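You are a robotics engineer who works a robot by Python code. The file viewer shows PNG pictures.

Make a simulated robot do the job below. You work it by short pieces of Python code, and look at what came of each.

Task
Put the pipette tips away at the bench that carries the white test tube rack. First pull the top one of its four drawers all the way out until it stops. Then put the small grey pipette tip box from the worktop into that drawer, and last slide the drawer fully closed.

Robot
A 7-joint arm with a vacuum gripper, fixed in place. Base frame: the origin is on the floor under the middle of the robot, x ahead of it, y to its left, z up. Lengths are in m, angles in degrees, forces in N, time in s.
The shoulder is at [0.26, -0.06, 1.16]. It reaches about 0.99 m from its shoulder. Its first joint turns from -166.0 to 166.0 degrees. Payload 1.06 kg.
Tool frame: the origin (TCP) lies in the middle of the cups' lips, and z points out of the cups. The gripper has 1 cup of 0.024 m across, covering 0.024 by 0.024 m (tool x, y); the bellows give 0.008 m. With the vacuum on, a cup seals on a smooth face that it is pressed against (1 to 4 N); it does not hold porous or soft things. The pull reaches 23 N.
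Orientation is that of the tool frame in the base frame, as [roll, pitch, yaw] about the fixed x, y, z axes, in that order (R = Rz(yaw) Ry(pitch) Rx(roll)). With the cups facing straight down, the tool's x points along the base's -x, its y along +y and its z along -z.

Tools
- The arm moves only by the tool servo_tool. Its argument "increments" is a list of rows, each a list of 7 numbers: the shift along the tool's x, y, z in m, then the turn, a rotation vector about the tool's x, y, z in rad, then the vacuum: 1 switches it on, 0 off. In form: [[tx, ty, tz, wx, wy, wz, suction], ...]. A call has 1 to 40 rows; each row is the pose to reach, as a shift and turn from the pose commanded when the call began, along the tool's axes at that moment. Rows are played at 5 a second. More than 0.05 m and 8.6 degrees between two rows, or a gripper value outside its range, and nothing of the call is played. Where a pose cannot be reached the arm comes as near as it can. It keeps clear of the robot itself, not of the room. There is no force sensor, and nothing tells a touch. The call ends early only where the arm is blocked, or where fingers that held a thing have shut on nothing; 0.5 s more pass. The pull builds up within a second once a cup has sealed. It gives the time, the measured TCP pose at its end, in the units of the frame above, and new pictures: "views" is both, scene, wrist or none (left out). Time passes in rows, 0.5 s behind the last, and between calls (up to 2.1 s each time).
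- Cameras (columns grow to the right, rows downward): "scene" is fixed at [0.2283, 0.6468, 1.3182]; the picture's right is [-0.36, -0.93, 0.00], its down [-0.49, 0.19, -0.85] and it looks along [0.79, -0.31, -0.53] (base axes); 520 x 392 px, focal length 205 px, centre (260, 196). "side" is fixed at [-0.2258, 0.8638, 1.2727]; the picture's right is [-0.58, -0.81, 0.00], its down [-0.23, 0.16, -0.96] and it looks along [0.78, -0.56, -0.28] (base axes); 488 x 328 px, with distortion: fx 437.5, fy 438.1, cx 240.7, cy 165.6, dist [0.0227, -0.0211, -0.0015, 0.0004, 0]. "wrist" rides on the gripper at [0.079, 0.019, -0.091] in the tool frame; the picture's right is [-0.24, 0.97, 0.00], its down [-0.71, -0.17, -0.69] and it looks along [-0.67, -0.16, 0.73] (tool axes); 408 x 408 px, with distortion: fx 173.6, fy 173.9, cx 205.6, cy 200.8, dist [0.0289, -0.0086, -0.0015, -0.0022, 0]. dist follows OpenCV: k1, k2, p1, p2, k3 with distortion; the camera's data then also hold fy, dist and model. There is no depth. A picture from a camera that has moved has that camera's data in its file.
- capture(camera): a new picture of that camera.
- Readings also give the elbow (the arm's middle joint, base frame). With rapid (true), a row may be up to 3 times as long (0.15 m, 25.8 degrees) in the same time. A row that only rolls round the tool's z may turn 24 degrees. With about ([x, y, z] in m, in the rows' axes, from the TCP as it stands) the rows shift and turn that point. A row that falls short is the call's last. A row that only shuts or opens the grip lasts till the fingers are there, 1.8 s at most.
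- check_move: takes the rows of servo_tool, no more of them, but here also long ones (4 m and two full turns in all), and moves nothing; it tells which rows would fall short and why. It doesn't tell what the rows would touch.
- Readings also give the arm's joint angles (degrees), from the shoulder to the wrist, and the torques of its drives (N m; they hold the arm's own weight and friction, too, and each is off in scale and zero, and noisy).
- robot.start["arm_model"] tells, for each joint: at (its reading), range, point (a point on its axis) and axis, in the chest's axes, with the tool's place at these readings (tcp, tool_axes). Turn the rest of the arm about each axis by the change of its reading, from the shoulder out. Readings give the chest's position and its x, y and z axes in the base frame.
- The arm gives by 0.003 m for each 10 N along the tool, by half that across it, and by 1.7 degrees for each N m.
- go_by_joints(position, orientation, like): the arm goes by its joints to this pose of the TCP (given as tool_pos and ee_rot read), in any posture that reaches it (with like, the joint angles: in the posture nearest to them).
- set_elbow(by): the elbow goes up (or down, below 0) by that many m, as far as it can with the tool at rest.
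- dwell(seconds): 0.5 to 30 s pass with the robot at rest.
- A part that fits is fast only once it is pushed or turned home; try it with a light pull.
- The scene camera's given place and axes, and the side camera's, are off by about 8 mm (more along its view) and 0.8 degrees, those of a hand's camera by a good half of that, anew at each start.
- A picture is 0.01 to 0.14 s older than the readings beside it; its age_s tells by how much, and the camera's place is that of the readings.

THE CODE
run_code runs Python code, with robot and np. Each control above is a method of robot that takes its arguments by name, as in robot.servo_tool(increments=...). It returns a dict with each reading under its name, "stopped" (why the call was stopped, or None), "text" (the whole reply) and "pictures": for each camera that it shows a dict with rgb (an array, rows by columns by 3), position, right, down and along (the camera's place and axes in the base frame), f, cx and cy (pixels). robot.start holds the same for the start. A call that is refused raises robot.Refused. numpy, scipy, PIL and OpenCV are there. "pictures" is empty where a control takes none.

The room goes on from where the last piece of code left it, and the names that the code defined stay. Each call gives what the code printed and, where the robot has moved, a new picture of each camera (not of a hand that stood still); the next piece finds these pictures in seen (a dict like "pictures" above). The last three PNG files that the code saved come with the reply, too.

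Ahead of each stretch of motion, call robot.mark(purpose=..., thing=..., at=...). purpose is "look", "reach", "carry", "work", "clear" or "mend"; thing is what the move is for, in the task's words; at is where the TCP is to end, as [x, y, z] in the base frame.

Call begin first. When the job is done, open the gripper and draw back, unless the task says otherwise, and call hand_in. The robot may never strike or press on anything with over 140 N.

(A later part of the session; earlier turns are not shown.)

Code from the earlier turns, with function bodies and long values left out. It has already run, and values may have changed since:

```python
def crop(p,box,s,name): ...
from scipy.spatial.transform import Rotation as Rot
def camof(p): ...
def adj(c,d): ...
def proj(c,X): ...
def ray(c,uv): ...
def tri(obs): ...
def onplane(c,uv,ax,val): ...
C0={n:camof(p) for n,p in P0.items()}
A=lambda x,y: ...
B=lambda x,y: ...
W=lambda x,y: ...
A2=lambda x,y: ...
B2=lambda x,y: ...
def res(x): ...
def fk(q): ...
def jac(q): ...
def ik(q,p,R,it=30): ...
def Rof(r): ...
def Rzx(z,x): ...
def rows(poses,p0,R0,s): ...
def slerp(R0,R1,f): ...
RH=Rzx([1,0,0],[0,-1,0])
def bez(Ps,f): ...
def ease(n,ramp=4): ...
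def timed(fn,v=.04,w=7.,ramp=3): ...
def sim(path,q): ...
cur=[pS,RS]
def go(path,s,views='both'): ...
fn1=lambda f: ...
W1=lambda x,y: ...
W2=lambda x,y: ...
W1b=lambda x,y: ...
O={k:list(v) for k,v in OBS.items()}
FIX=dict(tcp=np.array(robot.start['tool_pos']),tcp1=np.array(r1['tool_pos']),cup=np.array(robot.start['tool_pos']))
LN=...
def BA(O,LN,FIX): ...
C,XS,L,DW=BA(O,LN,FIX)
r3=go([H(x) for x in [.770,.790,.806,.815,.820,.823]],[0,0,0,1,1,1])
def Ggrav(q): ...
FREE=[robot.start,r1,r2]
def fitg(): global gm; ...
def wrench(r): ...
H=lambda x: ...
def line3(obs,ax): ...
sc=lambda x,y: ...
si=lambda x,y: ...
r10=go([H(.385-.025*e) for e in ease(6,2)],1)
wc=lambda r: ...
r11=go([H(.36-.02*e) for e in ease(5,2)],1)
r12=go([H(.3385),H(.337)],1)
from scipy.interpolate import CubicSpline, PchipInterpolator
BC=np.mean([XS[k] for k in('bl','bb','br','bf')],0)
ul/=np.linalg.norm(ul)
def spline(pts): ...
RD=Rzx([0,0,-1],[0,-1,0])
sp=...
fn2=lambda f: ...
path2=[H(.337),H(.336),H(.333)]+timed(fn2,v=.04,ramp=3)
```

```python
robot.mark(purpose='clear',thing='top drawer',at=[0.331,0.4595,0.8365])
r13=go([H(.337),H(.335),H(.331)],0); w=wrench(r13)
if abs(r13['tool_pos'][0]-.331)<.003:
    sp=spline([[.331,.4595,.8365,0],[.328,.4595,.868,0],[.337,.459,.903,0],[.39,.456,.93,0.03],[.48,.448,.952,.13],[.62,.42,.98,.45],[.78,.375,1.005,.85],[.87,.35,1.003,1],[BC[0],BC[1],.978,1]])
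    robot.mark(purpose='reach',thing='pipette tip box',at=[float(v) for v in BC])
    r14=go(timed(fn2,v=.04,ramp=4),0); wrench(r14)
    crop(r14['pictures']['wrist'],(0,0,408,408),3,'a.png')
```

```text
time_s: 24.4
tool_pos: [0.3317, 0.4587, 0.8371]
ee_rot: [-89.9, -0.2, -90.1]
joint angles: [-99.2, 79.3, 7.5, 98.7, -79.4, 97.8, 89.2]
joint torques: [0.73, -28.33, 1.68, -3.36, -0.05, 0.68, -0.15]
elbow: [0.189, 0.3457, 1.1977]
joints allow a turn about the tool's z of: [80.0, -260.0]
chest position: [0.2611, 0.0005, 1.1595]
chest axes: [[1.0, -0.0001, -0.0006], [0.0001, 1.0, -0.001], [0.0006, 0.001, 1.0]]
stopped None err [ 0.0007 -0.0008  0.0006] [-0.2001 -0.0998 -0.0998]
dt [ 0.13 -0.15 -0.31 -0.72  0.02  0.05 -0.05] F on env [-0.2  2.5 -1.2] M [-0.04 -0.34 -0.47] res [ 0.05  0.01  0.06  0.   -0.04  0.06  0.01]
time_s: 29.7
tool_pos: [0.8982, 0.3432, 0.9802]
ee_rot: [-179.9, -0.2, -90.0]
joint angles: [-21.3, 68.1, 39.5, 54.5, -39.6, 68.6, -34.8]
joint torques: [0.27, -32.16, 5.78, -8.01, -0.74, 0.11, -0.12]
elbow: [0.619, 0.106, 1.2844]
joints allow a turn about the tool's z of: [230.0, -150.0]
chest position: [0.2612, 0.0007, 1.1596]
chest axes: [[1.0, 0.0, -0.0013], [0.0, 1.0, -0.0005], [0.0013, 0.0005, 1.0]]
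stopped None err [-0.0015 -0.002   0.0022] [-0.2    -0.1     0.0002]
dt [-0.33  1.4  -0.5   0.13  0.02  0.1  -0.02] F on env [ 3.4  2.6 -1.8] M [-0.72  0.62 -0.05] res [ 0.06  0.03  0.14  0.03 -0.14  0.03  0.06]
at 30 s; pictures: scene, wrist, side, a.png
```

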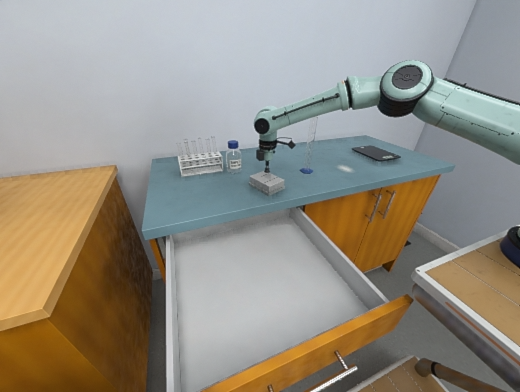

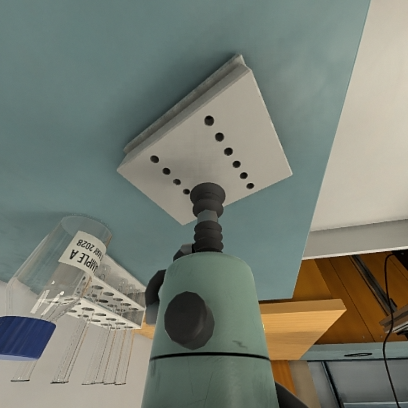

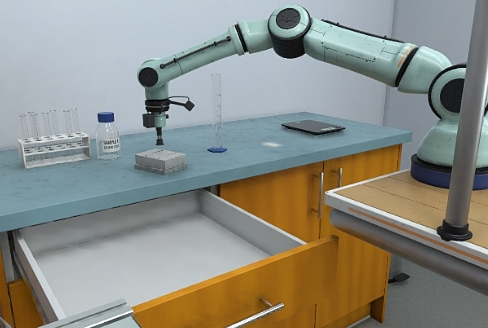

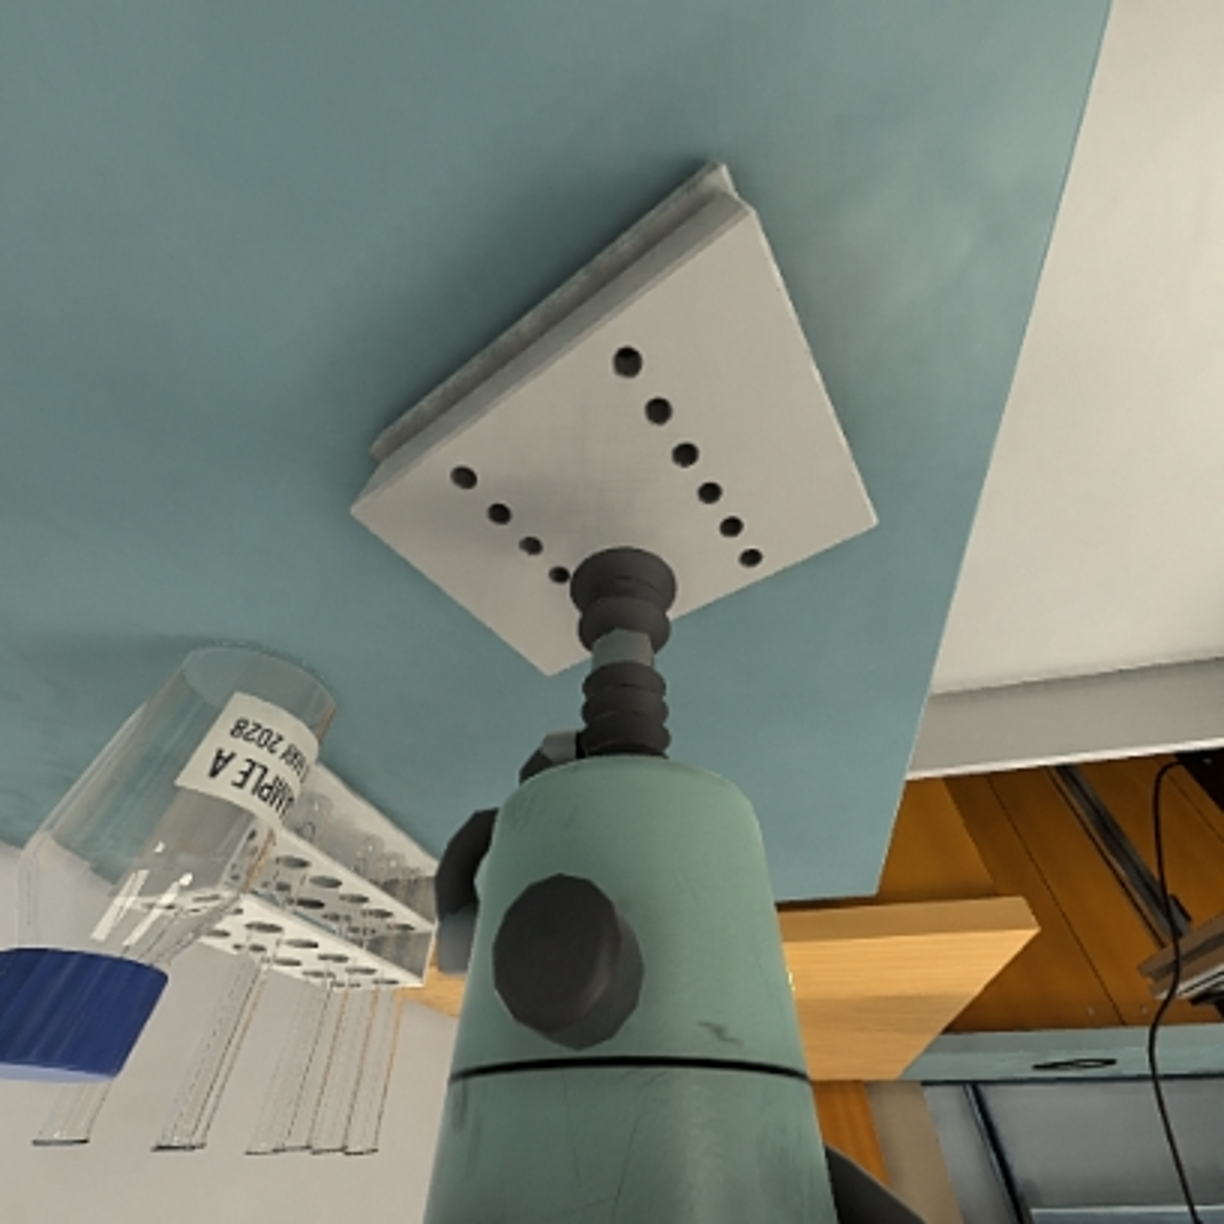

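```python
S14=dict(seen); FREE+= [r13,r14]; fitg()
C0['w3']=camof(r14['pictures']['wrist']); W3=lambda x,y:('w3',(x/3,y/3))
O['br']+=[W3(753,209)];O['bf']+=[W3(878,522)];O['bl']+=[W3(552,676)];O['bb']+=[W3(350,512)]
LN['top']+=[W3(1110,5),W3(1010,400),W3(880,885)]
O['h1R']+=[('w4',(957/3,163/3))]; C0['w4']=camof(r3['pictures']['wrist']); O['h1L']+=[('w4',(278.5,314.5))]
C,XS,L,DW=BA(O,LN,FIX)
BC=np.mean([XS[k] for k in('bl','bb','br','bf')],0); print(BC)
print('floor',line3([sc(700,245),sc(955,545),si(757,186),si(1003,335)],0))
print('floor left',line3([sc(277,815),sc(258,400),(C['w3'],(935/3,695/3)),(C['w3'],(1220/3,657/3))],0))
```

```text
[ 3.8649  1.2614  0.7308  0.3331  0.558  -1.2639  1.1364 -1.3916  0.0101  0.0268 -0.1139] [[ 0.268   0.098  -0.1217  0.3107 -0.0026 -0.0032 -0.0139]
 [-0.262   0.0965 -0.0224 -0.3951 -0.0365  0.0717 -0.0139]
 [-0.172   0.2226  0.0101 -0.0955 -0.0068  0.0178 -0.0039]
 [-0.172   0.1789  0.1002  0.199  -0.0418 -0.0062  0.0361]
 [ 0.288  -0.4822 -0.0685  0.1061  0.0868 -0.0825  0.0061]]
37.65597958040267 308 [[ 0.001   0.0008 -0.0124  0.0081  0.0096 -0.0103]
 [-0.0005 -0.0002 -0.0011 -0.0011 -0.0004  0.0021]
 [-0.0016  0.001   0.0016  0.0044  0.0007 -0.0007]]
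h1L [0.7783 0.5904 0.7965] [0.001  0.0015 0.0008] [[0.2, 0.2], [-0.1, 0.5], [0.0, -0.3], [-0.1, -0.3]]
h1R [0.7783 0.3905 0.7965] [0.001  0.0009 0.0008] [[-0.2, -0.1], [-0.6, -0.0], [-0.4, -1.1], [-0.1, -0.2], [0.1, 0.1]]
h2L [0.7787 0.5903 0.6531] [0.0012 0.0015 0.0013] [[0.6, 0.1], [0.2, 0.0], [-0.1, 1.6]]
h2R [0.7784 0.3905 0.6532] [0.0011 0.001  0.0013] [[-0.6, -0.1], [-0.1, 0.0], [0.5, -0.5], [0.0, -0.4]]
h3R [0.7782 0.3906 0.5091] [0.0012 0.0011 0.0022] [[-0.4, -0.1], [0.0, -0.2], [0.0, 0.1], [-0.7, -0.4]]
h4R [0.7782 0.3906 0.3854] [0.0013 0.0012 0.003 ] [[-0.4, 0.0], [0.2, -0.4], [-0.2, 0.0]]
h4L [0.7787 0.5903 0.3854] [0.0013 0.0016 0.003 ] [[0.1, 0.3], [0.1, 0.4]]
g12 [0.8181 0.2008 0.7244] [0.0013 0.0012 0.0011] [[0.2, 0.1], [-0.1, -0.1], [-0.1, -0.2], [0.8, 0.2]]
g23 [0.8181 0.201  0.5813] [0.0013 0.0012 0.0019] [[0.5, -0.3], [-0.0, -0.6], [-0.8, -0.0], [-0.2, 0.2]]
g34 [0.8181 0.2009 0.4369] [0.0014 0.0012 0.0026] [[0.3, -0.0], [-0.0, 0.2], [0.6, 0.1]]
gb [0.8181 0.2009 0.1557] [0.0015 0.0013 0.0072] [[-0.4, -0.4], [-0.1, -0.6]]
g12L [0.8182 0.7799 0.7244] [0.0015 0.002  0.0011] [[0.1, 0.3], [-0.2, 0.0], [-0.2, 0.2]]
wFR [ 0.7787 -0.6902  0.9088] [0.0028 0.0041 0.0008] [[0.0, -0.4], [-0.3, 0.0], [-0.2, -0.9]]
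wBR [ 1.3881 -0.6883  0.9088] [0.0081 0.0067 0.0009] [[0.1, 0.0], [0.3, -0.1], [0.3, 0.2]]
powder [ 0.9342 -0.0984  0.9089] [0.0026 0.0021 0.0009] [[0.3, 0.2], [0.6, 0.8], [-0.5, 0.0], [0.6, 0.5]]
cyl [0.977  0.1027 0.9121] [0.0031 0.0017 0.0021] [[-0.0, 0.2], [0.3, 0.4], [0.2, 0.5]]
tcp [ 0.582  -0.1047  1.1506] [0.0007 0.0007 0.0007] [[0.1, -0.4], [0.1, 0.1]]
dLt [ 0.7796 -0.1935  0.8302] [0.0019 0.0018 0.0018] [[0.3, -0.3], [-0.1, -0.3], [-0.1, -0.1], [0.2, -0.3]]
dLb [ 0.7795 -0.1935  0.6598] [0.0019 0.0018 0.0026] [[-0.2, 0.1], [-0.2, 0.0], [-0.1, 0.3]]
bl [0.9395 0.4053 0.9508] [0.0011 0.0014 0.0008] [[-0.1, 0.6], [0.0, 0.1], [0.3, 0.1], [-0.2, -0.2]]
bb [0.97   0.3267 0.9508] [0.0012 0.0011 0.0009] [[0.1, -0.0], [-0.5, 0.3], [-0.0, 0.1], [0.0, -0.1]]
br [0.8601 0.2862 0.9508] [0.0008 0.001  0.0009] [[-0.2, 0.2], [-0.1, 0.3], [-0.3, 0.2], [0.1, -0.0]]
bf [0.8308 0.3641 0.9507] [0.0009 0.0011 0.0008] [[0.3, -0.0], [0.2, 0.2], [-0.2, 0.8], [0.1, 0.1]]
cart [0.3638 0.2287 0.9681] [0.0024 0.0037 0.0025] [[-0.1, 0.1], [0.1, -0.1]]
foot [ 0.8134 -0.6851 -0.0003] [0.0051 0.0062 0.003 ] [[-0.2, 0.4], [0.1, -0.3]]
g23L [0.8181 0.7799 0.5814] [0.0015 0.0021 0.0019] [[0.5, -0.4], [-0.3, -0.4]]
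tcp1 [0.667  0.1658 1.0375] [0.0007 0.0007 0.0007] [[0.3, -0.1]]
cup [ 0.5816 -0.1047  1.1504] [0.0007 0.0006 0.0007] [[-0.0, 0.2]]
gap [0.8182 0.7244] [0.0012 0.0011]
top [0.7787 0.9088] [0.0009 0.0008]
low [0.7787 0.8716] [0.001  0.0008]
inn [0.8368 0.8716] [0.0027 0.0008]
bar [0.7783 0.7965] [0.001  0.0008]
slope 5.281038164127053e-05 0.0026713975326458418
[0.9001 0.3456 0.9508]
floor (array([0.2456, 0.7603]), array([-0.0008,  0.0008, -0.0006,  0.0006]))
floor left (array([0.7378, 0.7613]), array([-0.0008,  0.0008,  0.    , -0.    ]))
at 30 s; pictures: none, as the robot has not moved
```

```python
V=lambda z:(np.array([.9008,.3465,z]),RD)
robot.mark(purpose='reach',thing='pipette tip box',at=[.9008,.3465,.948])
r15=go([V(z) for z in(.969,.960,.954,.950,.948)],[0,0,1,1,1]); wrench(r15)
crop(r15['pictures']['wrist'],(0,0,408,408),3,'a.png')
```

```text
time_s: 31.1
tool_pos: [0.8994, 0.3458, 0.9525]
ee_rot: [180.0, -0.1, -90.0]
joint angles: [-21.2, 71.0, 40.5, 53.8, -41.9, 67.2, -34.1]
joint torques: [0.41, -12.75, 2.12, -0.78, 0.76, -0.1, -0.13]
elbow: [0.626, 0.111, 1.2655]
joints allow a turn about the tool's z of: [230.0, -150.0]
chest position: [0.2603, 0.0002, 1.1595]
chest axes: [[1.0, 0.0, -0.0007], [0.0, 1.0, 0.0], [0.0007, 0.0, 1.0]]
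stopped None err [-0.0014 -0.0007  0.0045] [-0.1  0.   0. ]
dt [-0.15 20.15 -3.75  6.89  1.41 -0.13 -0.02] F on env [  5.8   3.9 -27.5] M [-0.74  0.97  0.02] res [-0.01 -0.   -0.02 -0.    0.02 -0.   -0.01]
at 31 s; pictures: scene, wrist, side, a.png
```

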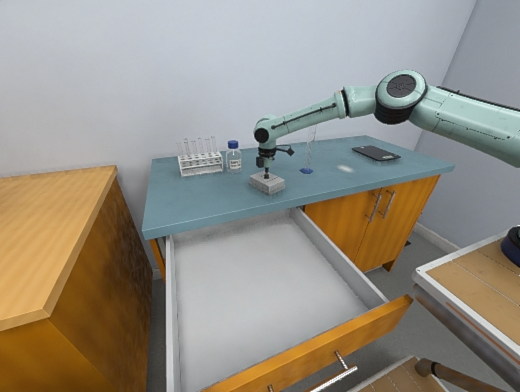

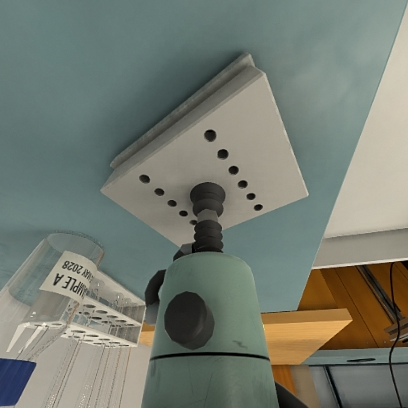

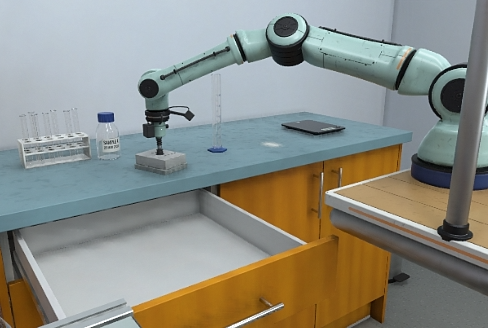

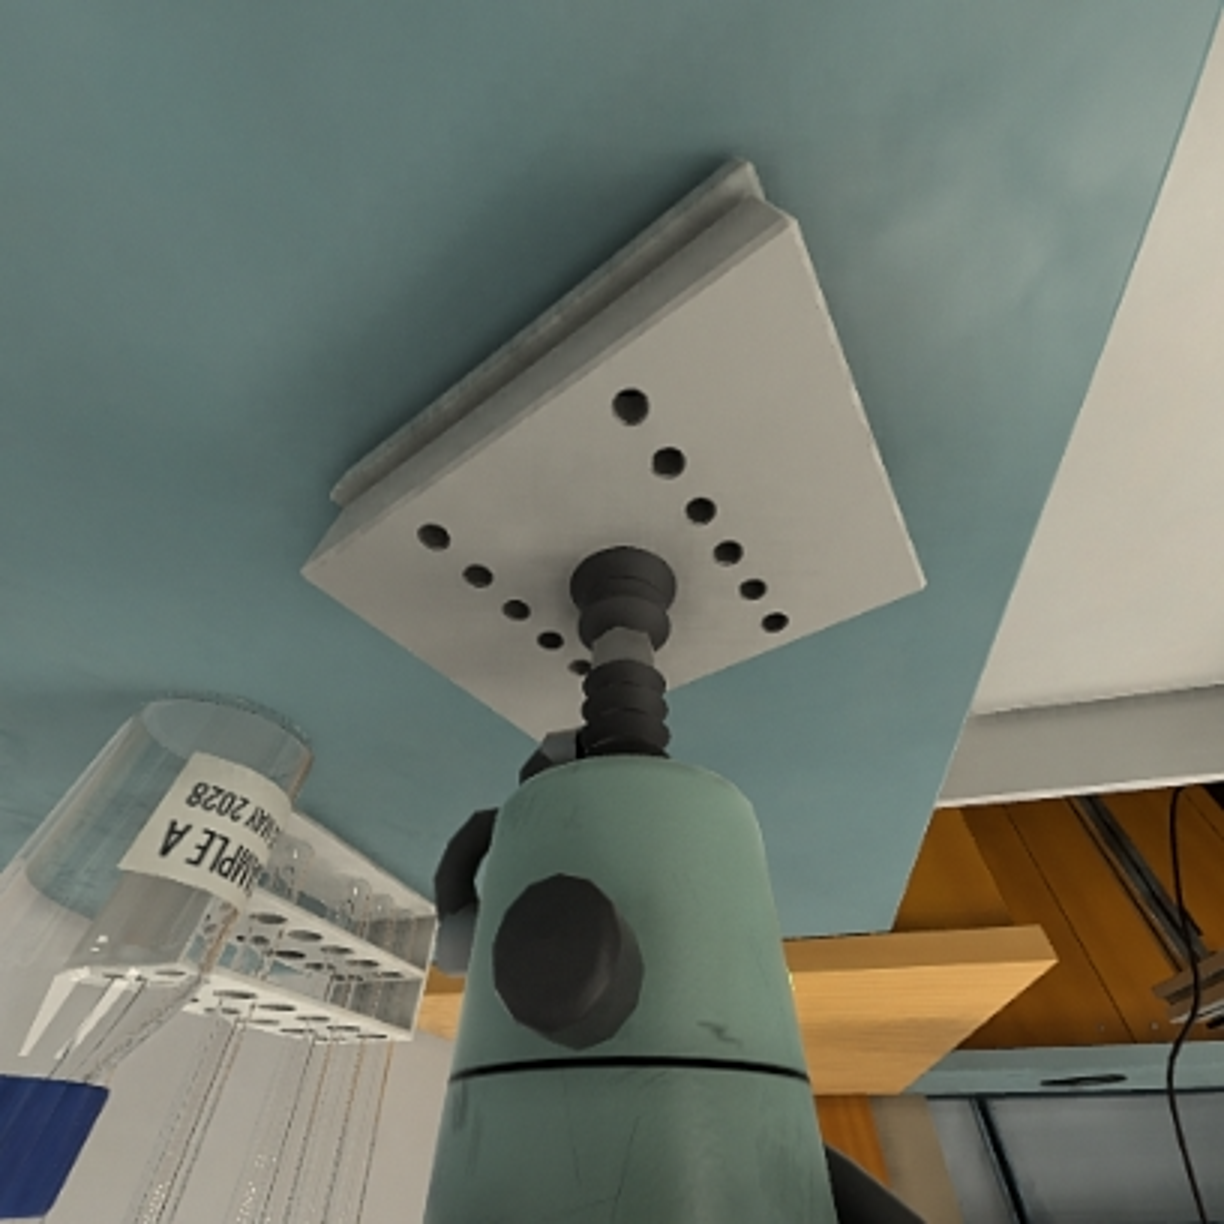

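```python
RP=Rot.from_euler('z',-20,degrees=True).as_matrix()@RD
sp3=spline([[.9008,.3465,.960,0],[.897,.3475,.982,0],[.86,.356,.996,.1],[.75,.385,.994,.5],[.67,.406,.968,.8],[.628,.418,.90,1],[.62,.42,.84,1],[.62,.42,.812,1]])
path3=[V(.950),V(.954),V(.960)]+timed(lambda f:(sp3(f)[:3],slerp(RD,RP,sp3(f)[3])),v=.03,ramp=3)+[(np.array([.62,.42,z]),RP) for z in(.807,.8045,.803)]
ck=robot.check_move(increments=rows(path3,cur[0],cur[1],1))['text'];print(ck,len(path3))
if 'every row' in ck:
    robot.mark(purpose='carry',thing='pipette tip box',at=[.62,.42,.803])
    r16=go(path3,1); wrench(r16)
    crop(r16['pictures']['wrist'],(0,0,408,408),3,'a.png')
    crop(robot.capture(camera='side')['pictures']['side'],(100,200,280,310),6,'b.png')
```

```text
every row is in reach 23
time_s: 35.9
tool_pos: [0.6214, 0.4195, 0.8051]
ee_rot: [180.0, -0.2, -110.3]
joint angles: [-43.4, 63.4, 20.9, 96.2, -42.1, 28.6, 21.9]
joint torques: [0.3, -15.78, 2.28, -1.29, 0.35, 0.01, -0.12]
elbow: [0.5333, 0.2171, 1.3126]
joints allow a turn about the tool's z of: [220.0, -210.0]
chest position: [0.2605, 0.0005, 1.1595]
chest axes: [[1.0, 0.0, -0.0008], [0.0, 1.0, -0.0003], [0.0008, 0.0003, 1.0]]
stopped None err [ 0.0014 -0.0005  0.0021] [-0.1878  0.0689 -0.3   ]
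dt [-0.26 12.98 -1.88  4.28  0.68 -0.02 -0.01] F on env [  0.1   0.9 -22.3] M [-0.17 -0.08 -0.02] res [ 0.02  0.    0.02  0.01 -0.04  0.01  0.03]
at 36 s; pictures: scene, wrist, side, a.png, b.png
```

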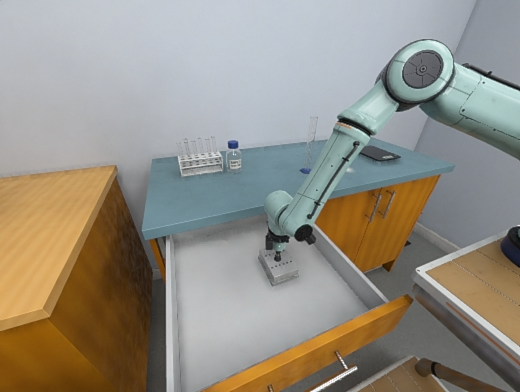

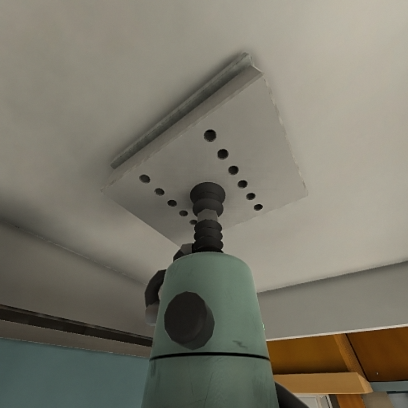

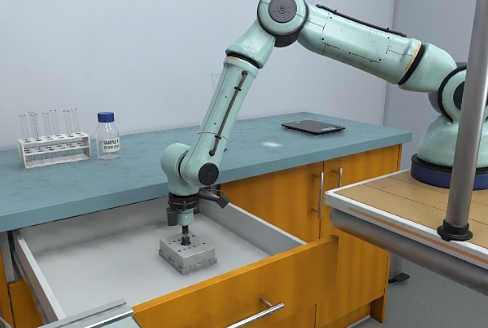

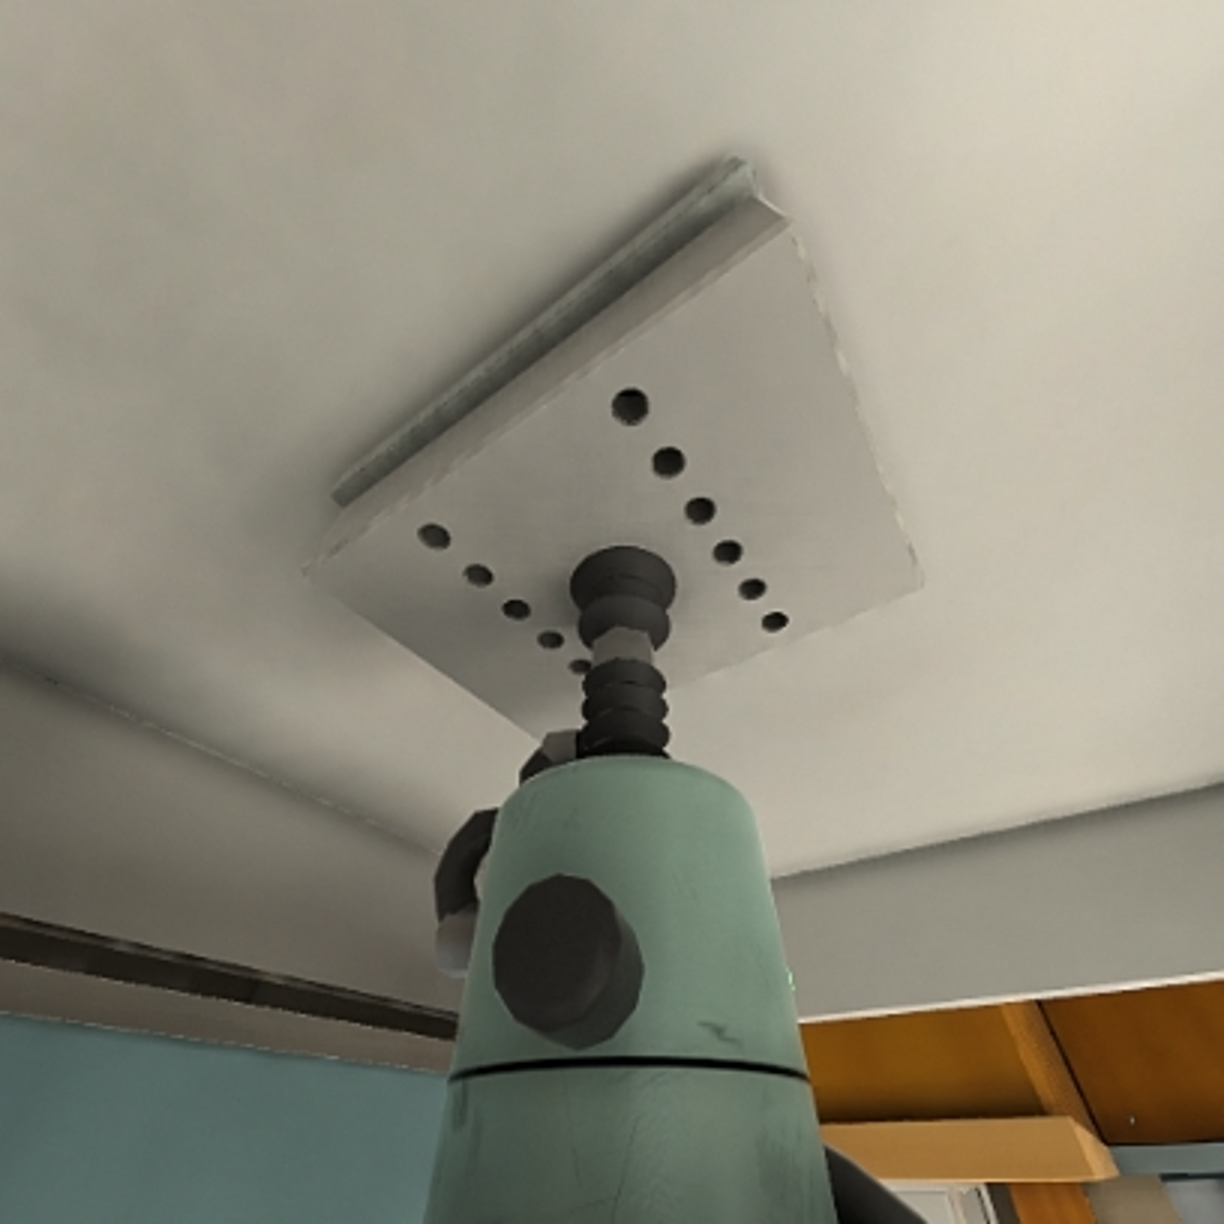

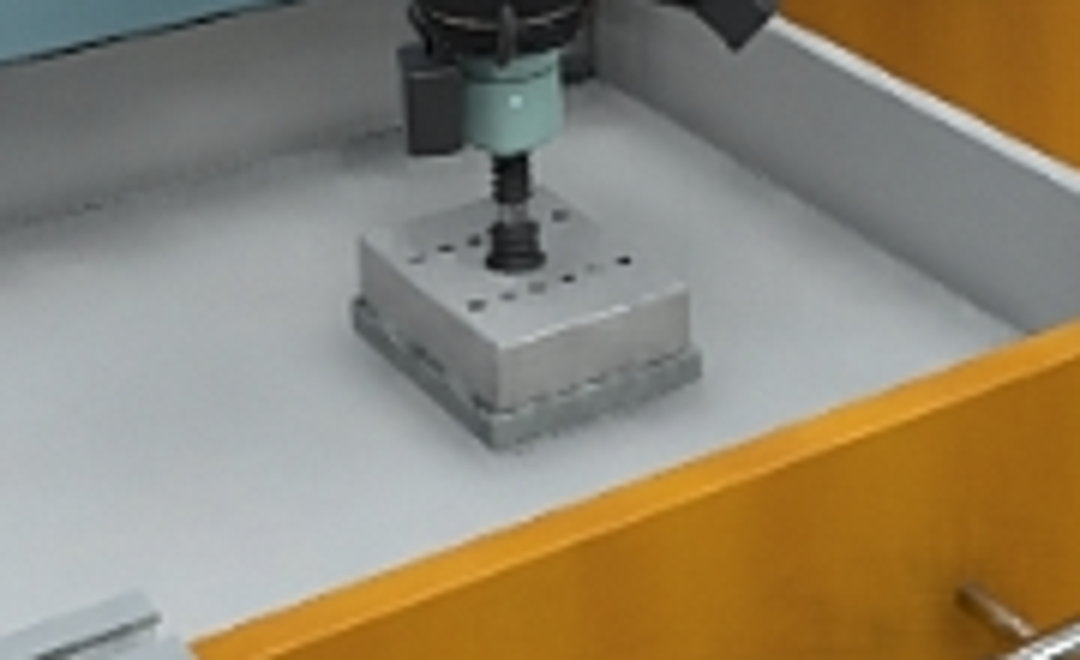

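```python
Pz=lambda z:(np.array([.62,.42,z]),RP)
robot.mark(purpose='carry',thing='pipette tip box',at=[.62,.42,.8005])
r17=go([Pz(.8005)],1); wrench(r17)
# plan the way back to the drawer front
def Rback(a):  # a: 0 = cup down as placed, 1 = level
    return Rot.from_euler('z',-20*(1-a),degrees=True).as_matrix()@slerp(RD,RH,a)
sp4=spline([[.62,.42,.822,0],[.617,.421,.86,.04],[.585,.43,.915,.38],[.48,.448,.95,.85],[.39,.456,.932,.97],[.335,.459,.905,1],[.326,.4595,.868,1],[.329,.4595,.8365,1]])
path4=timed(lambda f:(sp4(f)[:3],Rback(sp4(f)[3])),v=.04,ramp=4)
sim(path4,r17['joint angles'])
print(robot.check_move(increments=rows(path4+[H(.5),H(.82)],cur[0],cur[1],0))['text'])
```

```text
time_s: 36.6
tool_pos: [0.6204, 0.419, 0.8024]
ee_rot: [180.0, -0.2, -110.2]
joint angles: [-43.6, 63.5, 20.7, 96.4, -42.2, 28.2, 22.0]
joint torques: [0.7, -16.11, 2.16, -1.39, 0.29, -0.05, -0.16]
elbow: [0.5314, 0.2189, 1.3098]
joints allow a turn about the tool's z of: [220.0, -210.0]
chest position: [0.2605, 0.0005, 1.1595]
chest axes: [[1.0, 0.0, -0.0008], [0.0, 1.0, -0.0003], [0.0008, 0.0003, 1.0]]
stopped None err [ 0.0004 -0.001   0.0019] [-0.1878  0.0687 -0.2   ]
dt [ 0.14 12.63 -1.97  4.15  0.62 -0.08 -0.05] F on env [  0.6   0.3 -21.7] M [0.01 0.1  0.05] res [-0.   -0.   -0.   -0.    0.01 -0.   -0.01]
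[0.62  0.42  0.832] [-43.  61.  22.  97. -41.  31.  21.] 0.0 elb [0.53 0.21 1.33] wr [0.62 0.42 1.03]
[0.618 0.421 0.851] [-44.  58.  21.  99. -42.  31.  22.] 0.0 elb [0.52 0.21 1.35] wr [0.61 0.42 1.05]
[0.614 0.422 0.872] [-48.  55.  17. 101. -44.  31.  26.] 0.0 elb [0.49 0.22 1.37] wr [0.59 0.43 1.07]
[0.608 0.424 0.886] [-55.  53.  11. 104. -48.  30.  32.] 0.0 elb [0.45 0.23 1.38] wr [0.56 0.44 1.08]
[0.602 0.426 0.896] [-62.  51.   4. 106. -52.  29.  38.] 0.0 elb [0.42 0.25 1.39] wr [0.54 0.44 1.08]
[0.595 0.428 0.906] [-70.  51.  -3. 108. -57.  29.  45.] 0.0 elb [0.38 0.26 1.39] wr [0.51 0.45 1.08]
[0.587 0.43  0.914] [-76.  51.  -9. 110. -62.  30.  52.] 0.0 elb [0.35 0.27 1.39] wr [0.48 0.45 1.08]
[0.576 0.432 0.921] [-83.  52. -14. 112. -67.  31.  58.] 0.0 elb [0.31 0.28 1.38] wr [0.45 0.46 1.07]
[0.564 0.434 0.928] [-88.  53. -18. 114. -71.  34.  64.] 0.0 elb [0.28 0.29 1.38] wr [0.42 0.46 1.06]
[0.551 0.437 0.934] [-93.  55. -21. 115. -74.  37.  69.] 0.0 elb [0.25 0.3  1.37] wr [0.4  0.46 1.05]
[0.536 0.44  0.94 ] [-98.  56. -23. 115. -76.  42.  74.] 0.0 elb [0.22 0.3  1.36] wr [0.37 0.46 1.04]
[0.519 0.443 0.945] [-102.   58.  -24.  116.  -77.   47.   77.] 0.0 elb [0.2  0.31 1.35] wr [0.34 0.46 1.03]
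[0.498 0.446 0.949] [-106.   61.  -25.  116.  -77.   52.   79.] 0.0 elb [0.17 0.31 1.33] wr [0.31 0.46 1.01]
[0.466 0.45  0.949] [-110.   63.  -25.  115.  -75.   58.   81.] 0.0 elb [0.14 0.31 1.31] wr [0.27 0.46 0.99]
[0.428 0.453 0.943] [-114.   66.  -24.  113.  -71.   64.   81.] 0.0 elb [0.11 0.3  1.29] wr [0.23 0.46 0.96]
[0.392 0.456 0.932] [-117.   69.  -22.  111.  -68.   69.   81.] 0.0 elb [0.09 0.3  1.27] wr [0.19 0.46 0.94]
[0.355 0.458 0.92 ] [-120.   71.  -20.  108.  -65.   73.   80.] 0.0 elb [0.07 0.3  1.26] wr [0.16 0.46 0.92]
[0.33  0.459 0.893] [-121.   75.  -18.  103.  -62.   76.   80.] 0.0 elb [0.06 0.3  1.23] wr [0.13 0.46 0.89]
[0.326 0.46  0.865] [-121.   79.  -17.  100.  -61.   76.   81.] 0.0 elb [0.06 0.3  1.2 ] wr [0.13 0.46 0.87]
[0.327 0.46  0.846] [-120.   81.  -16.   98.  -61.   76.   81.] 0.0 elb [0.06 0.3  1.19] wr [0.13 0.46 0.85]
[0.329 0.46  0.836] [-120.   82.  -16.   97.  -61.   76.   82.] 0.0 elb [0.06 0.3  1.18] wr [0.13 0.46 0.84]
every row is in reach
at 37 s; pictures: scene, wrist, side
```

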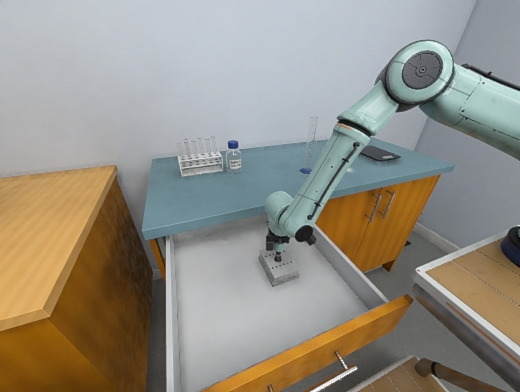

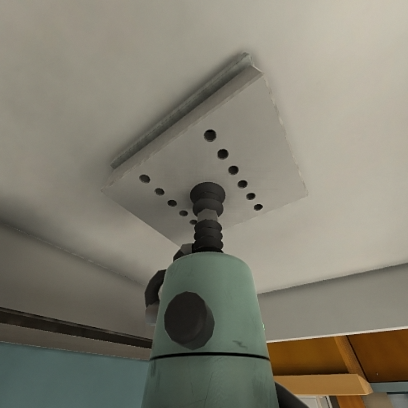

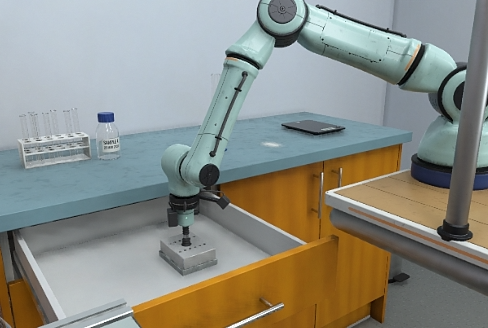

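```python
robot.mark(purpose='carry',thing='pipette tip box',at=[.62,.42,.797])
r18=go([Pz(.7985),Pz(.797)],1); w=wrench(r18)
crop(robot.capture(camera='side')['pictures']['side'],(100,200,280,310),6,'b.png')
```

```text
time_s: 37.3
tool_pos: [0.6204, 0.4181, 0.8024]
ee_rot: [180.0, -0.1, -110.3]
joint angles: [-43.6, 63.8, 20.7, 96.1, -42.2, 28.2, 21.9]
joint torques: [0.12, -12.89, 1.86, 0.03, 0.55, 0.17, -0.03]
elbow: [0.5305, 0.2168, 1.3096]
joints allow a turn about the tool's z of: [220.0, -210.0]
chest position: [0.2604, 0.0003, 1.1595]
chest axes: [[1.0, 0.0, -0.0007], [0.0, 1.0, -0.0002], [0.0007, 0.0002, 1.0]]
stopped None err [ 0.0004 -0.0019  0.0054] [-0.0939  0.0344 -0.3   ]
dt [-0.44 15.9  -2.28  5.56  0.88  0.14  0.08] F on env [ -0.8   0.4 -26.9] M [-0.22 -0.33 -0.1 ] res [ 0.01  0.    0.01  0.   -0.02  0.    0.02]
at 37 s; pictures: scene, wrist, side, b.png
```

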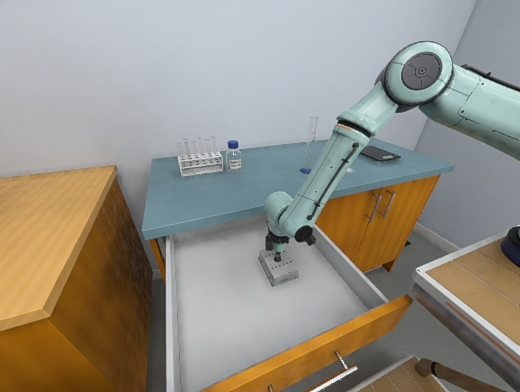

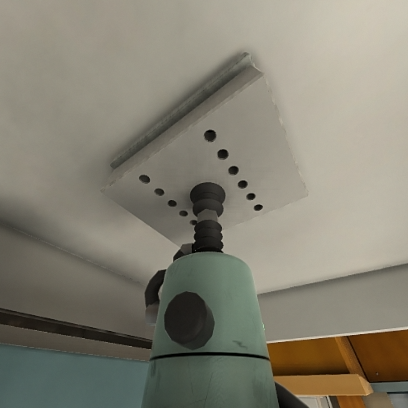

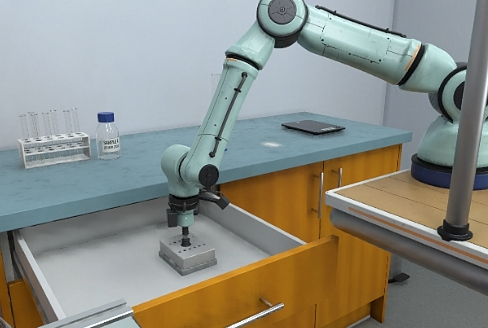

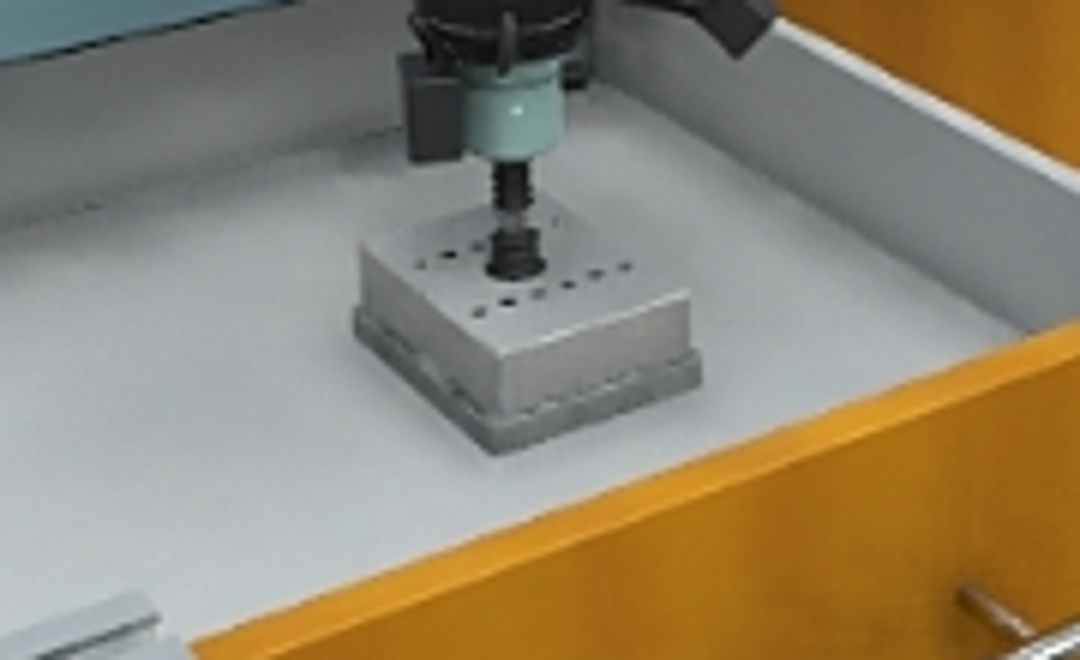

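```python
def mk(zc,a1,a2,a3,tilt,yy=0):
    sp=spline([[.62,.42,.822,0,0],[.615,.421,.87,0,.15],[.57,.425+yy/2,zc-.015,a1,.7],[.48,.435+yy,zc,a2,1],[.39,.45+yy/2,(zc+.905)/2+.003,a3,.6],[.335,.459,.905,(1+a3)/2+.02,.2],[.326,.4595,.868,1,0],[.329,.4595,.8365,1,0]])
    def fn(f):
        s=sp(f);R=Rback(min(s[3],1)); ax=np.cross(R[:,2],[0,-1,0]);ax/=np.linalg.norm(ax)
        return s[:3],Rot.from_rotvec(ax*np.radians(tilt)*s[4]).as_matrix()@R
    return timed(fn,v=.04,ramp=4)
for args in [(.95,.1,.4,.75,0),(.97,.1,.4,.75,0),(.97,.05,.3,.65,0),(.95,.1,.4,.75,15),(.97,.1,.4,.75,15),(.97,.1,.4,.75,25),(.97,.2,.55,.85,25),(.97,.1,.45,.8,20,-.03),(.97,.1,.45,.8,30,-.04),(.95,.1,.45,.8,30,-.04)]:
    pa=mk(*args);q=np.array(r18['joint angles']);E=[];Q=[]
    for p,R in pa: q,e=ik(q,p,R,8);E.append(fk(q)[2][3]);Q.append(q)
    E=np.array(E);print(args,len(pa),'elbow end',E[-1].round(3),'minx',E[:,0].min().round(3),'q',q.round(0),'max z where x<.27',E[E[:,0]<.27][:,2].max().round(3) if (E[:,0]<.27).any() else None,np.array(Q)[:,5].max().round())
```

```text
(0.95, 0.1, 0.4, 0.75, 0) 20 elbow end [0.096 0.32  1.19 ] minx 0.094 q [-114.   80.   -9.   98.  -67.   82.   84.] max z where x<.27 1.406 82.0
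(0.97, 0.1, 0.4, 0.75, 0) 20 elbow end [0.11  0.325 1.193] minx 0.108 q [-112.   80.   -7.   98.  -69.   84.   85.] max z where x<.27 1.422 85.0
(0.97, 0.05, 0.3, 0.65, 0) 21 elbow end [0.111 0.326 1.193] minx 0.109 q [-112.   80.   -7.   98.  -69.   85.   85.] max z where x<.27 1.413 85.0
(0.95, 0.1, 0.4, 0.75, 15) 20 elbow end [0.128 0.332 1.196] minx 0.127 q [-109.   80.   -3.   98.  -72.   88.   86.] max z where x<.27 1.366 88.0
(0.97, 0.1, 0.4, 0.75, 15) 20 elbow end [0.136 0.334 1.197] minx 0.135 q [-108.   79.   -2.   98.  -73.   89.   87.] max z where x<.27 1.362 89.0
(0.97, 0.1, 0.4, 0.75, 25) 21 elbow end [0.144 0.336 1.198] minx 0.143 q [-106.   79.   -0.   98.  -74.   90.   87.] max z where x<.27 1.34 91.0
(0.97, 0.2, 0.55, 0.85, 25) 21 elbow end [0.141 0.335 1.197] minx 0.139 q [-107.   79.   -1.   98.  -73.   90.   87.] max z where x<.27 1.336 90.0
(0.97, 0.1, 0.45, 0.8, 20, -0.03) 21 elbow end [0.142 0.336 1.197] minx 0.14 q [-107.   79.   -1.   98.  -73.   90.   87.] max z where x<.27 1.358 90.0
(0.97, 0.1, 0.45, 0.8, 30, -0.04) 22 elbow end [0.148 0.338 1.198] minx 0.147 q [-106.   79.    0.   98.  -74.   91.   88.] max z where x<.27 1.352 91.0
(0.95, 0.1, 0.45, 0.8, 30, -0.04) 22 elbow end [0.142 0.336 1.197] minx 0.141 q [-107.   79.   -1.   98.  -74.   90.   87.] max z where x<.27 1.341 90.0
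at 37 s; pictures: none, as the robot has not moved
```

```python
qa=np.array(r18['joint angles'])
for z in np.linspace(.80,.87,6): qa,_=ik(qa,*Pz(z))
pG=np.array([.335,.4595,.915])
qb=np.array([-95,69,12,108,-82,101,89.]); qb,e=ik(qb,pG,RH); print(qb,e)
for f in np.linspace(0,1,16):
    q=qa+f*(qb-qa);p,R,pts,axs=fk(q); print(p.round(3),'cam',(p+R@[.088,.021,-.105]).round(3),'elb',pts[3].round(3),'wr',pts[5].round(3))
print(Rot.from_matrix(RH).as_euler('xyz',degrees=True))
```

```text
[-94.9956  69.5059  11.8658 106.7978 -81.4227 101.6066  87.6677] 5.6992196716503195e-16
[0.62 0.42 0.87] cam [0.57  0.344 0.975] elb [0.525 0.192 1.356] wr [0.62  0.42  1.068]
[0.596 0.417 0.861] cam [0.545 0.352 0.972] elb [0.511 0.21  1.35 ] wr [0.591 0.438 1.057]
[0.575 0.414 0.853] cam [0.52  0.359 0.968] elb [0.496 0.227 1.344] wr [0.56  0.454 1.047]
[0.555 0.411 0.849] cam [0.495 0.365 0.964] elb [0.479 0.243 1.339] wr [0.529 0.468 1.036]
[0.538 0.408 0.846] cam [0.47  0.371 0.96 ] elb [0.462 0.258 1.333] wr [0.496 0.48  1.026]
[0.522 0.406 0.845] cam [0.445 0.375 0.956] elb [0.443 0.272 1.327] wr [0.464 0.489 1.015]
[0.507 0.406 0.847] cam [0.421 0.379 0.951] elb [0.424 0.285 1.322] wr [0.43  0.496 1.005]
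[0.493 0.407 0.85 ] cam [0.397 0.381 0.946] elb [0.403 0.296 1.316] wr [0.396 0.501 0.995]
[0.479 0.41  0.855] cam [0.373 0.383 0.94 ] elb [0.382 0.307 1.31 ] wr [0.363 0.504 0.984]
[0.464 0.414 0.861] cam [0.35  0.383 0.934] elb [0.36  0.316 1.304] wr [0.329 0.505 0.974]
[0.448 0.42  0.868] cam [0.328 0.383 0.928] elb [0.337 0.323 1.298] wr [0.295 0.503 0.964]
[0.43  0.428 0.877] cam [0.307 0.381 0.921] elb [0.313 0.329 1.292] wr [0.262 0.498 0.954]
[0.41  0.436 0.886] cam [0.287 0.379 0.914] elb [0.29  0.334 1.286] wr [0.229 0.492 0.944]
[0.388 0.444 0.895] cam [0.267 0.377 0.907] elb [0.265 0.337 1.28 ] wr [0.198 0.483 0.934]
[0.363 0.452 0.905] cam [0.248 0.374 0.9  ] elb [0.241 0.338 1.274] wr [0.167 0.472 0.925]
[0.335 0.46  0.915] cam [0.23  0.371 0.894] elb [0.216 0.338 1.268] wr [0.137 0.46  0.915]
[-90.   0. -90.]
at 37 s; pictures: none, as the robot has not moved
```

```python
sp5=spline([[.62,.42,.812,0],[.619,.42,.86,0.01],[.60,.423,.92,.1],[.565,.43,.96,.2]])
path5=[Pz(.799),Pz(.801),Pz(.803),Pz(.807)]+timed(lambda f:(sp5(f)[:3],Rback(sp5(f)[3])),v=.04,ramp=3)
robot.mark(purpose='clear',thing='pipette tip box',at=[.565,.43,.96])
r19=go(path5,0); wrench(r19)
qa=np.array(r19['joint angles'])
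pG=np.array([.33,.4595,.91])
qb,e=ik(np.array([-95,69,13,108,-82,102,89.]),pG,RH); print(qb,e)
for f in np.linspace(0,1,12):
    q=qa+f*(qb-qa);p,R,pts,axs=fk(q); print(p.round(3),'cam',(p+R@[.088,.021,-.105]).round(3),'elb',pts[3].round(3),'wr',pts[5].round(3))
```

```text
time_s: 40.0
tool_pos: [0.5645, 0.4293, 0.9604]
ee_rot: [-162.2, -0.2, -106.1]
joint angles: [-59.5, 43.2, 12.6, 109.6, -48.3, 36.6, 36.4]
joint torques: [0.11, -25.46, 2.33, -6.52, -0.3, 0.28, -0.16]
elbow: [0.4102, 0.2091, 1.4342]
joints allow a turn about the tool's z of: [220.0, -220.0]
chest position: [0.2602, 0.0013, 1.16]
chest axes: [[1.0, -0.0001, -0.0009], [0.0001, 1.0, -0.0007], [0.0009, 0.0007, 1.0]]
stopped None err [-0.0005 -0.0007  0.0004] [-0.1369  0.2475 -0.1003]
dt [-0.45 -0.23  0.04  0.01  0.08  0.13 -0.05] F on env [-0.8  0.1  0.5] M [-0.15 -0.22 -0.07] res [ 0.1   0.01  0.13  0.02 -0.12  0.05  0.09]
[-94.8606  70.3351  12.7263 106.1227 -81.4299 102.4468  87.9089] 3.8488876497770206e-16
[0.562 0.428 0.961] cam [0.487 0.358 1.055] elb [0.41  0.212 1.435] wr [0.504 0.445 1.149]
[0.543 0.426 0.946] cam [0.462 0.365 1.042] elb [0.4   0.23  1.421] wr [0.473 0.461 1.128]
[0.525 0.424 0.934] cam [0.437 0.372 1.028] elb [0.388 0.247 1.407] wr [0.441 0.475 1.106]
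[0.507 0.423 0.925] cam [0.412 0.377 1.014] elb [0.374 0.264 1.392] wr [0.408 0.486 1.085]
[0.49  0.424 0.918] cam [0.387 0.381 1.   ] elb [0.358 0.279 1.377] wr [0.374 0.494 1.063]
[0.473 0.426 0.914] cam [0.362 0.383 0.985] elb [0.341 0.293 1.362] wr [0.339 0.498 1.041]
[0.455 0.43  0.911] cam [0.338 0.385 0.97 ] elb [0.323 0.305 1.346] wr [0.304 0.5   1.019]
[0.435 0.436 0.91 ] cam [0.314 0.384 0.954] elb [0.303 0.316 1.33 ] wr [0.268 0.498 0.997]
[0.413 0.442 0.909] cam [0.29  0.383 0.938] elb [0.283 0.324 1.314] wr [0.233 0.493 0.975]
[0.388 0.448 0.909] cam [0.268 0.38  0.921] elb [0.261 0.331 1.297] wr [0.199 0.485 0.953]
[0.361 0.454 0.91 ] cam [0.246 0.376 0.905] elb [0.239 0.336 1.28 ] wr [0.165 0.474 0.931]
[0.33  0.459 0.91 ] cam [0.225 0.371 0.889] elb [0.217 0.339 1.263] wr [0.132 0.46  0.91 ]
at 40 s; pictures: scene, wrist, side
```

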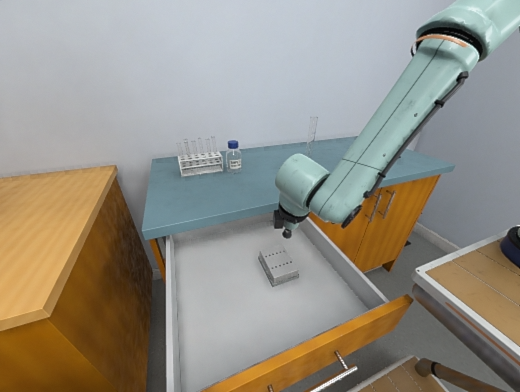

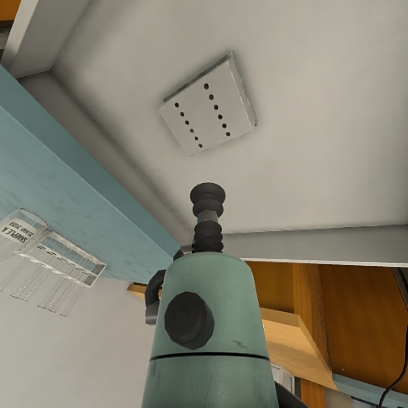

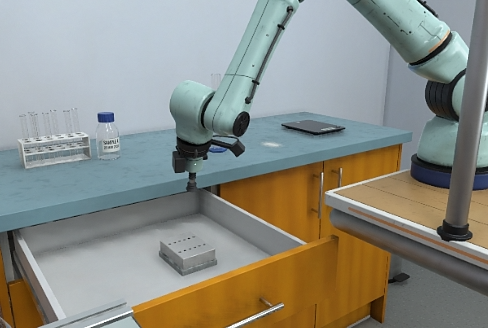

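```python
pG=np.array([.329,.4595,.918])
qb,e=ik(np.array([-95,69,13,108,-82,102,89.]),pG,RH)
robot.mark(purpose='reach',thing='top drawer',at=[.345,.4595,.8365])
r20=robot.go_by_joints(position=[float(v) for v in pG],orientation=[-90.,0.,-90.],like=[float(v) for v in qb]); print(r20['text'],r20['stopped']); wrench(r20)
```

```text
time_s: 42.5
tool_pos: [0.3293, 0.4591, 0.9177]
ee_rot: [-89.9, -0.2, -90.2]
joint angles: [-95.9, 69.1, 11.8, 107.0, -80.3, 101.6, 87.5]
joint torques: [0.27, -27.42, 2.3, -3.65, -0.23, 0.64, -0.11]
elbow: [0.2126, 0.3368, 1.2729]
chest position: [0.2598, 0.0016, 1.1601]
chest axes: [[1.0, 0.0001, -0.0007], [-0.0001, 1.0, -0.0009], [0.0007, 0.0009, 1.0]] None
dt [-0.29  0.18 -0.2  -0.19 -0.07 -0.03  0.  ] F on env [-0.3  0.8 -0.8] M [ 0.02 -0.26 -0.03] res [ 0.12  0.02  0.15  0.   -0.08  0.13  0.02]
at 42 s; pictures: scene, wrist, side
```

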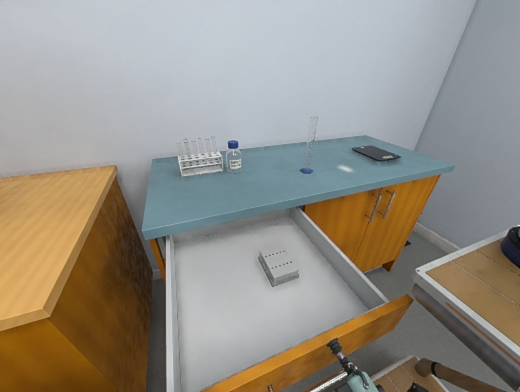

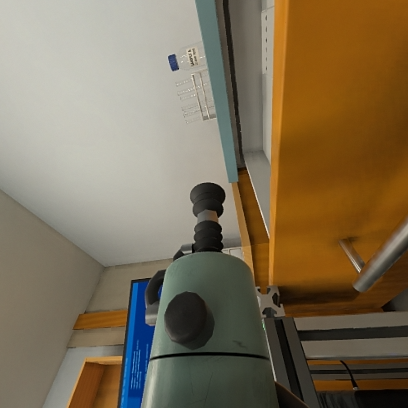

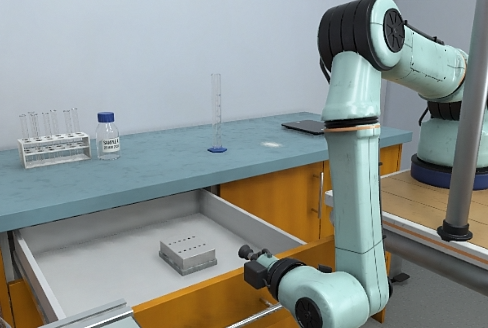

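```python
cur[:]=[pG,RH]
path6=[(np.array([x,.4595,z]),RH) for x,z in[(.329,.903),(.329,.878),(.331,.853),(.336,.840),(.343,.8365),(.350,.8365)]]+[H(.35+(.808-.35)*e) for e in ease(22,3)]+[H(.813),H(.817),H(.820)]
ck=robot.check_move(increments=rows(path6,cur[0],cur[1],0))['text'];print(ck,len(path6))
if 'every row' in ck:
    robot.mark(purpose='work',thing='top drawer',at=[.82,.4595,.8365])
    r21=go(path6,0); wrench(r21)
    crop(r21['pictures']['wrist'],(0,0,408,408),3,'a.png')
```

```text
every row is in reach 31
time_s: 49.5
tool_pos: [0.8197, 0.4597, 0.837]
ee_rot: [-89.9, -0.2, -90.2]
joint angles: [-64.0, 86.9, -19.2, 75.2, -111.9, 65.2, 81.3]
joint torques: [1.61, -31.72, -3.17, -5.68, 0.35, 0.77, -0.07]
elbow: [0.4534, 0.3071, 1.1432]
joints allow a turn about the tool's z of: [120.0, -250.0]
chest position: [0.2603, 0.0016, 1.16]
chest axes: [[1.0, 0.0, -0.0011], [0.0, 1.0, -0.0009], [0.0011, 0.0009, 1.0]]
stopped None err [-0.0003  0.0002  0.0005] [-0.2002 -0.0997 -0.1998]
dt [ 1.05 -0.94 -0.66 -0.16  0.13  0.1   0.04] F on env [ 1.2 -1.   1.6] M [0.06 0.25 0.16] res [-0.04  0.01 -0.05  0.    0.04 -0.04  0.02]
at 50 s; pictures: scene, wrist, side, a.png
```

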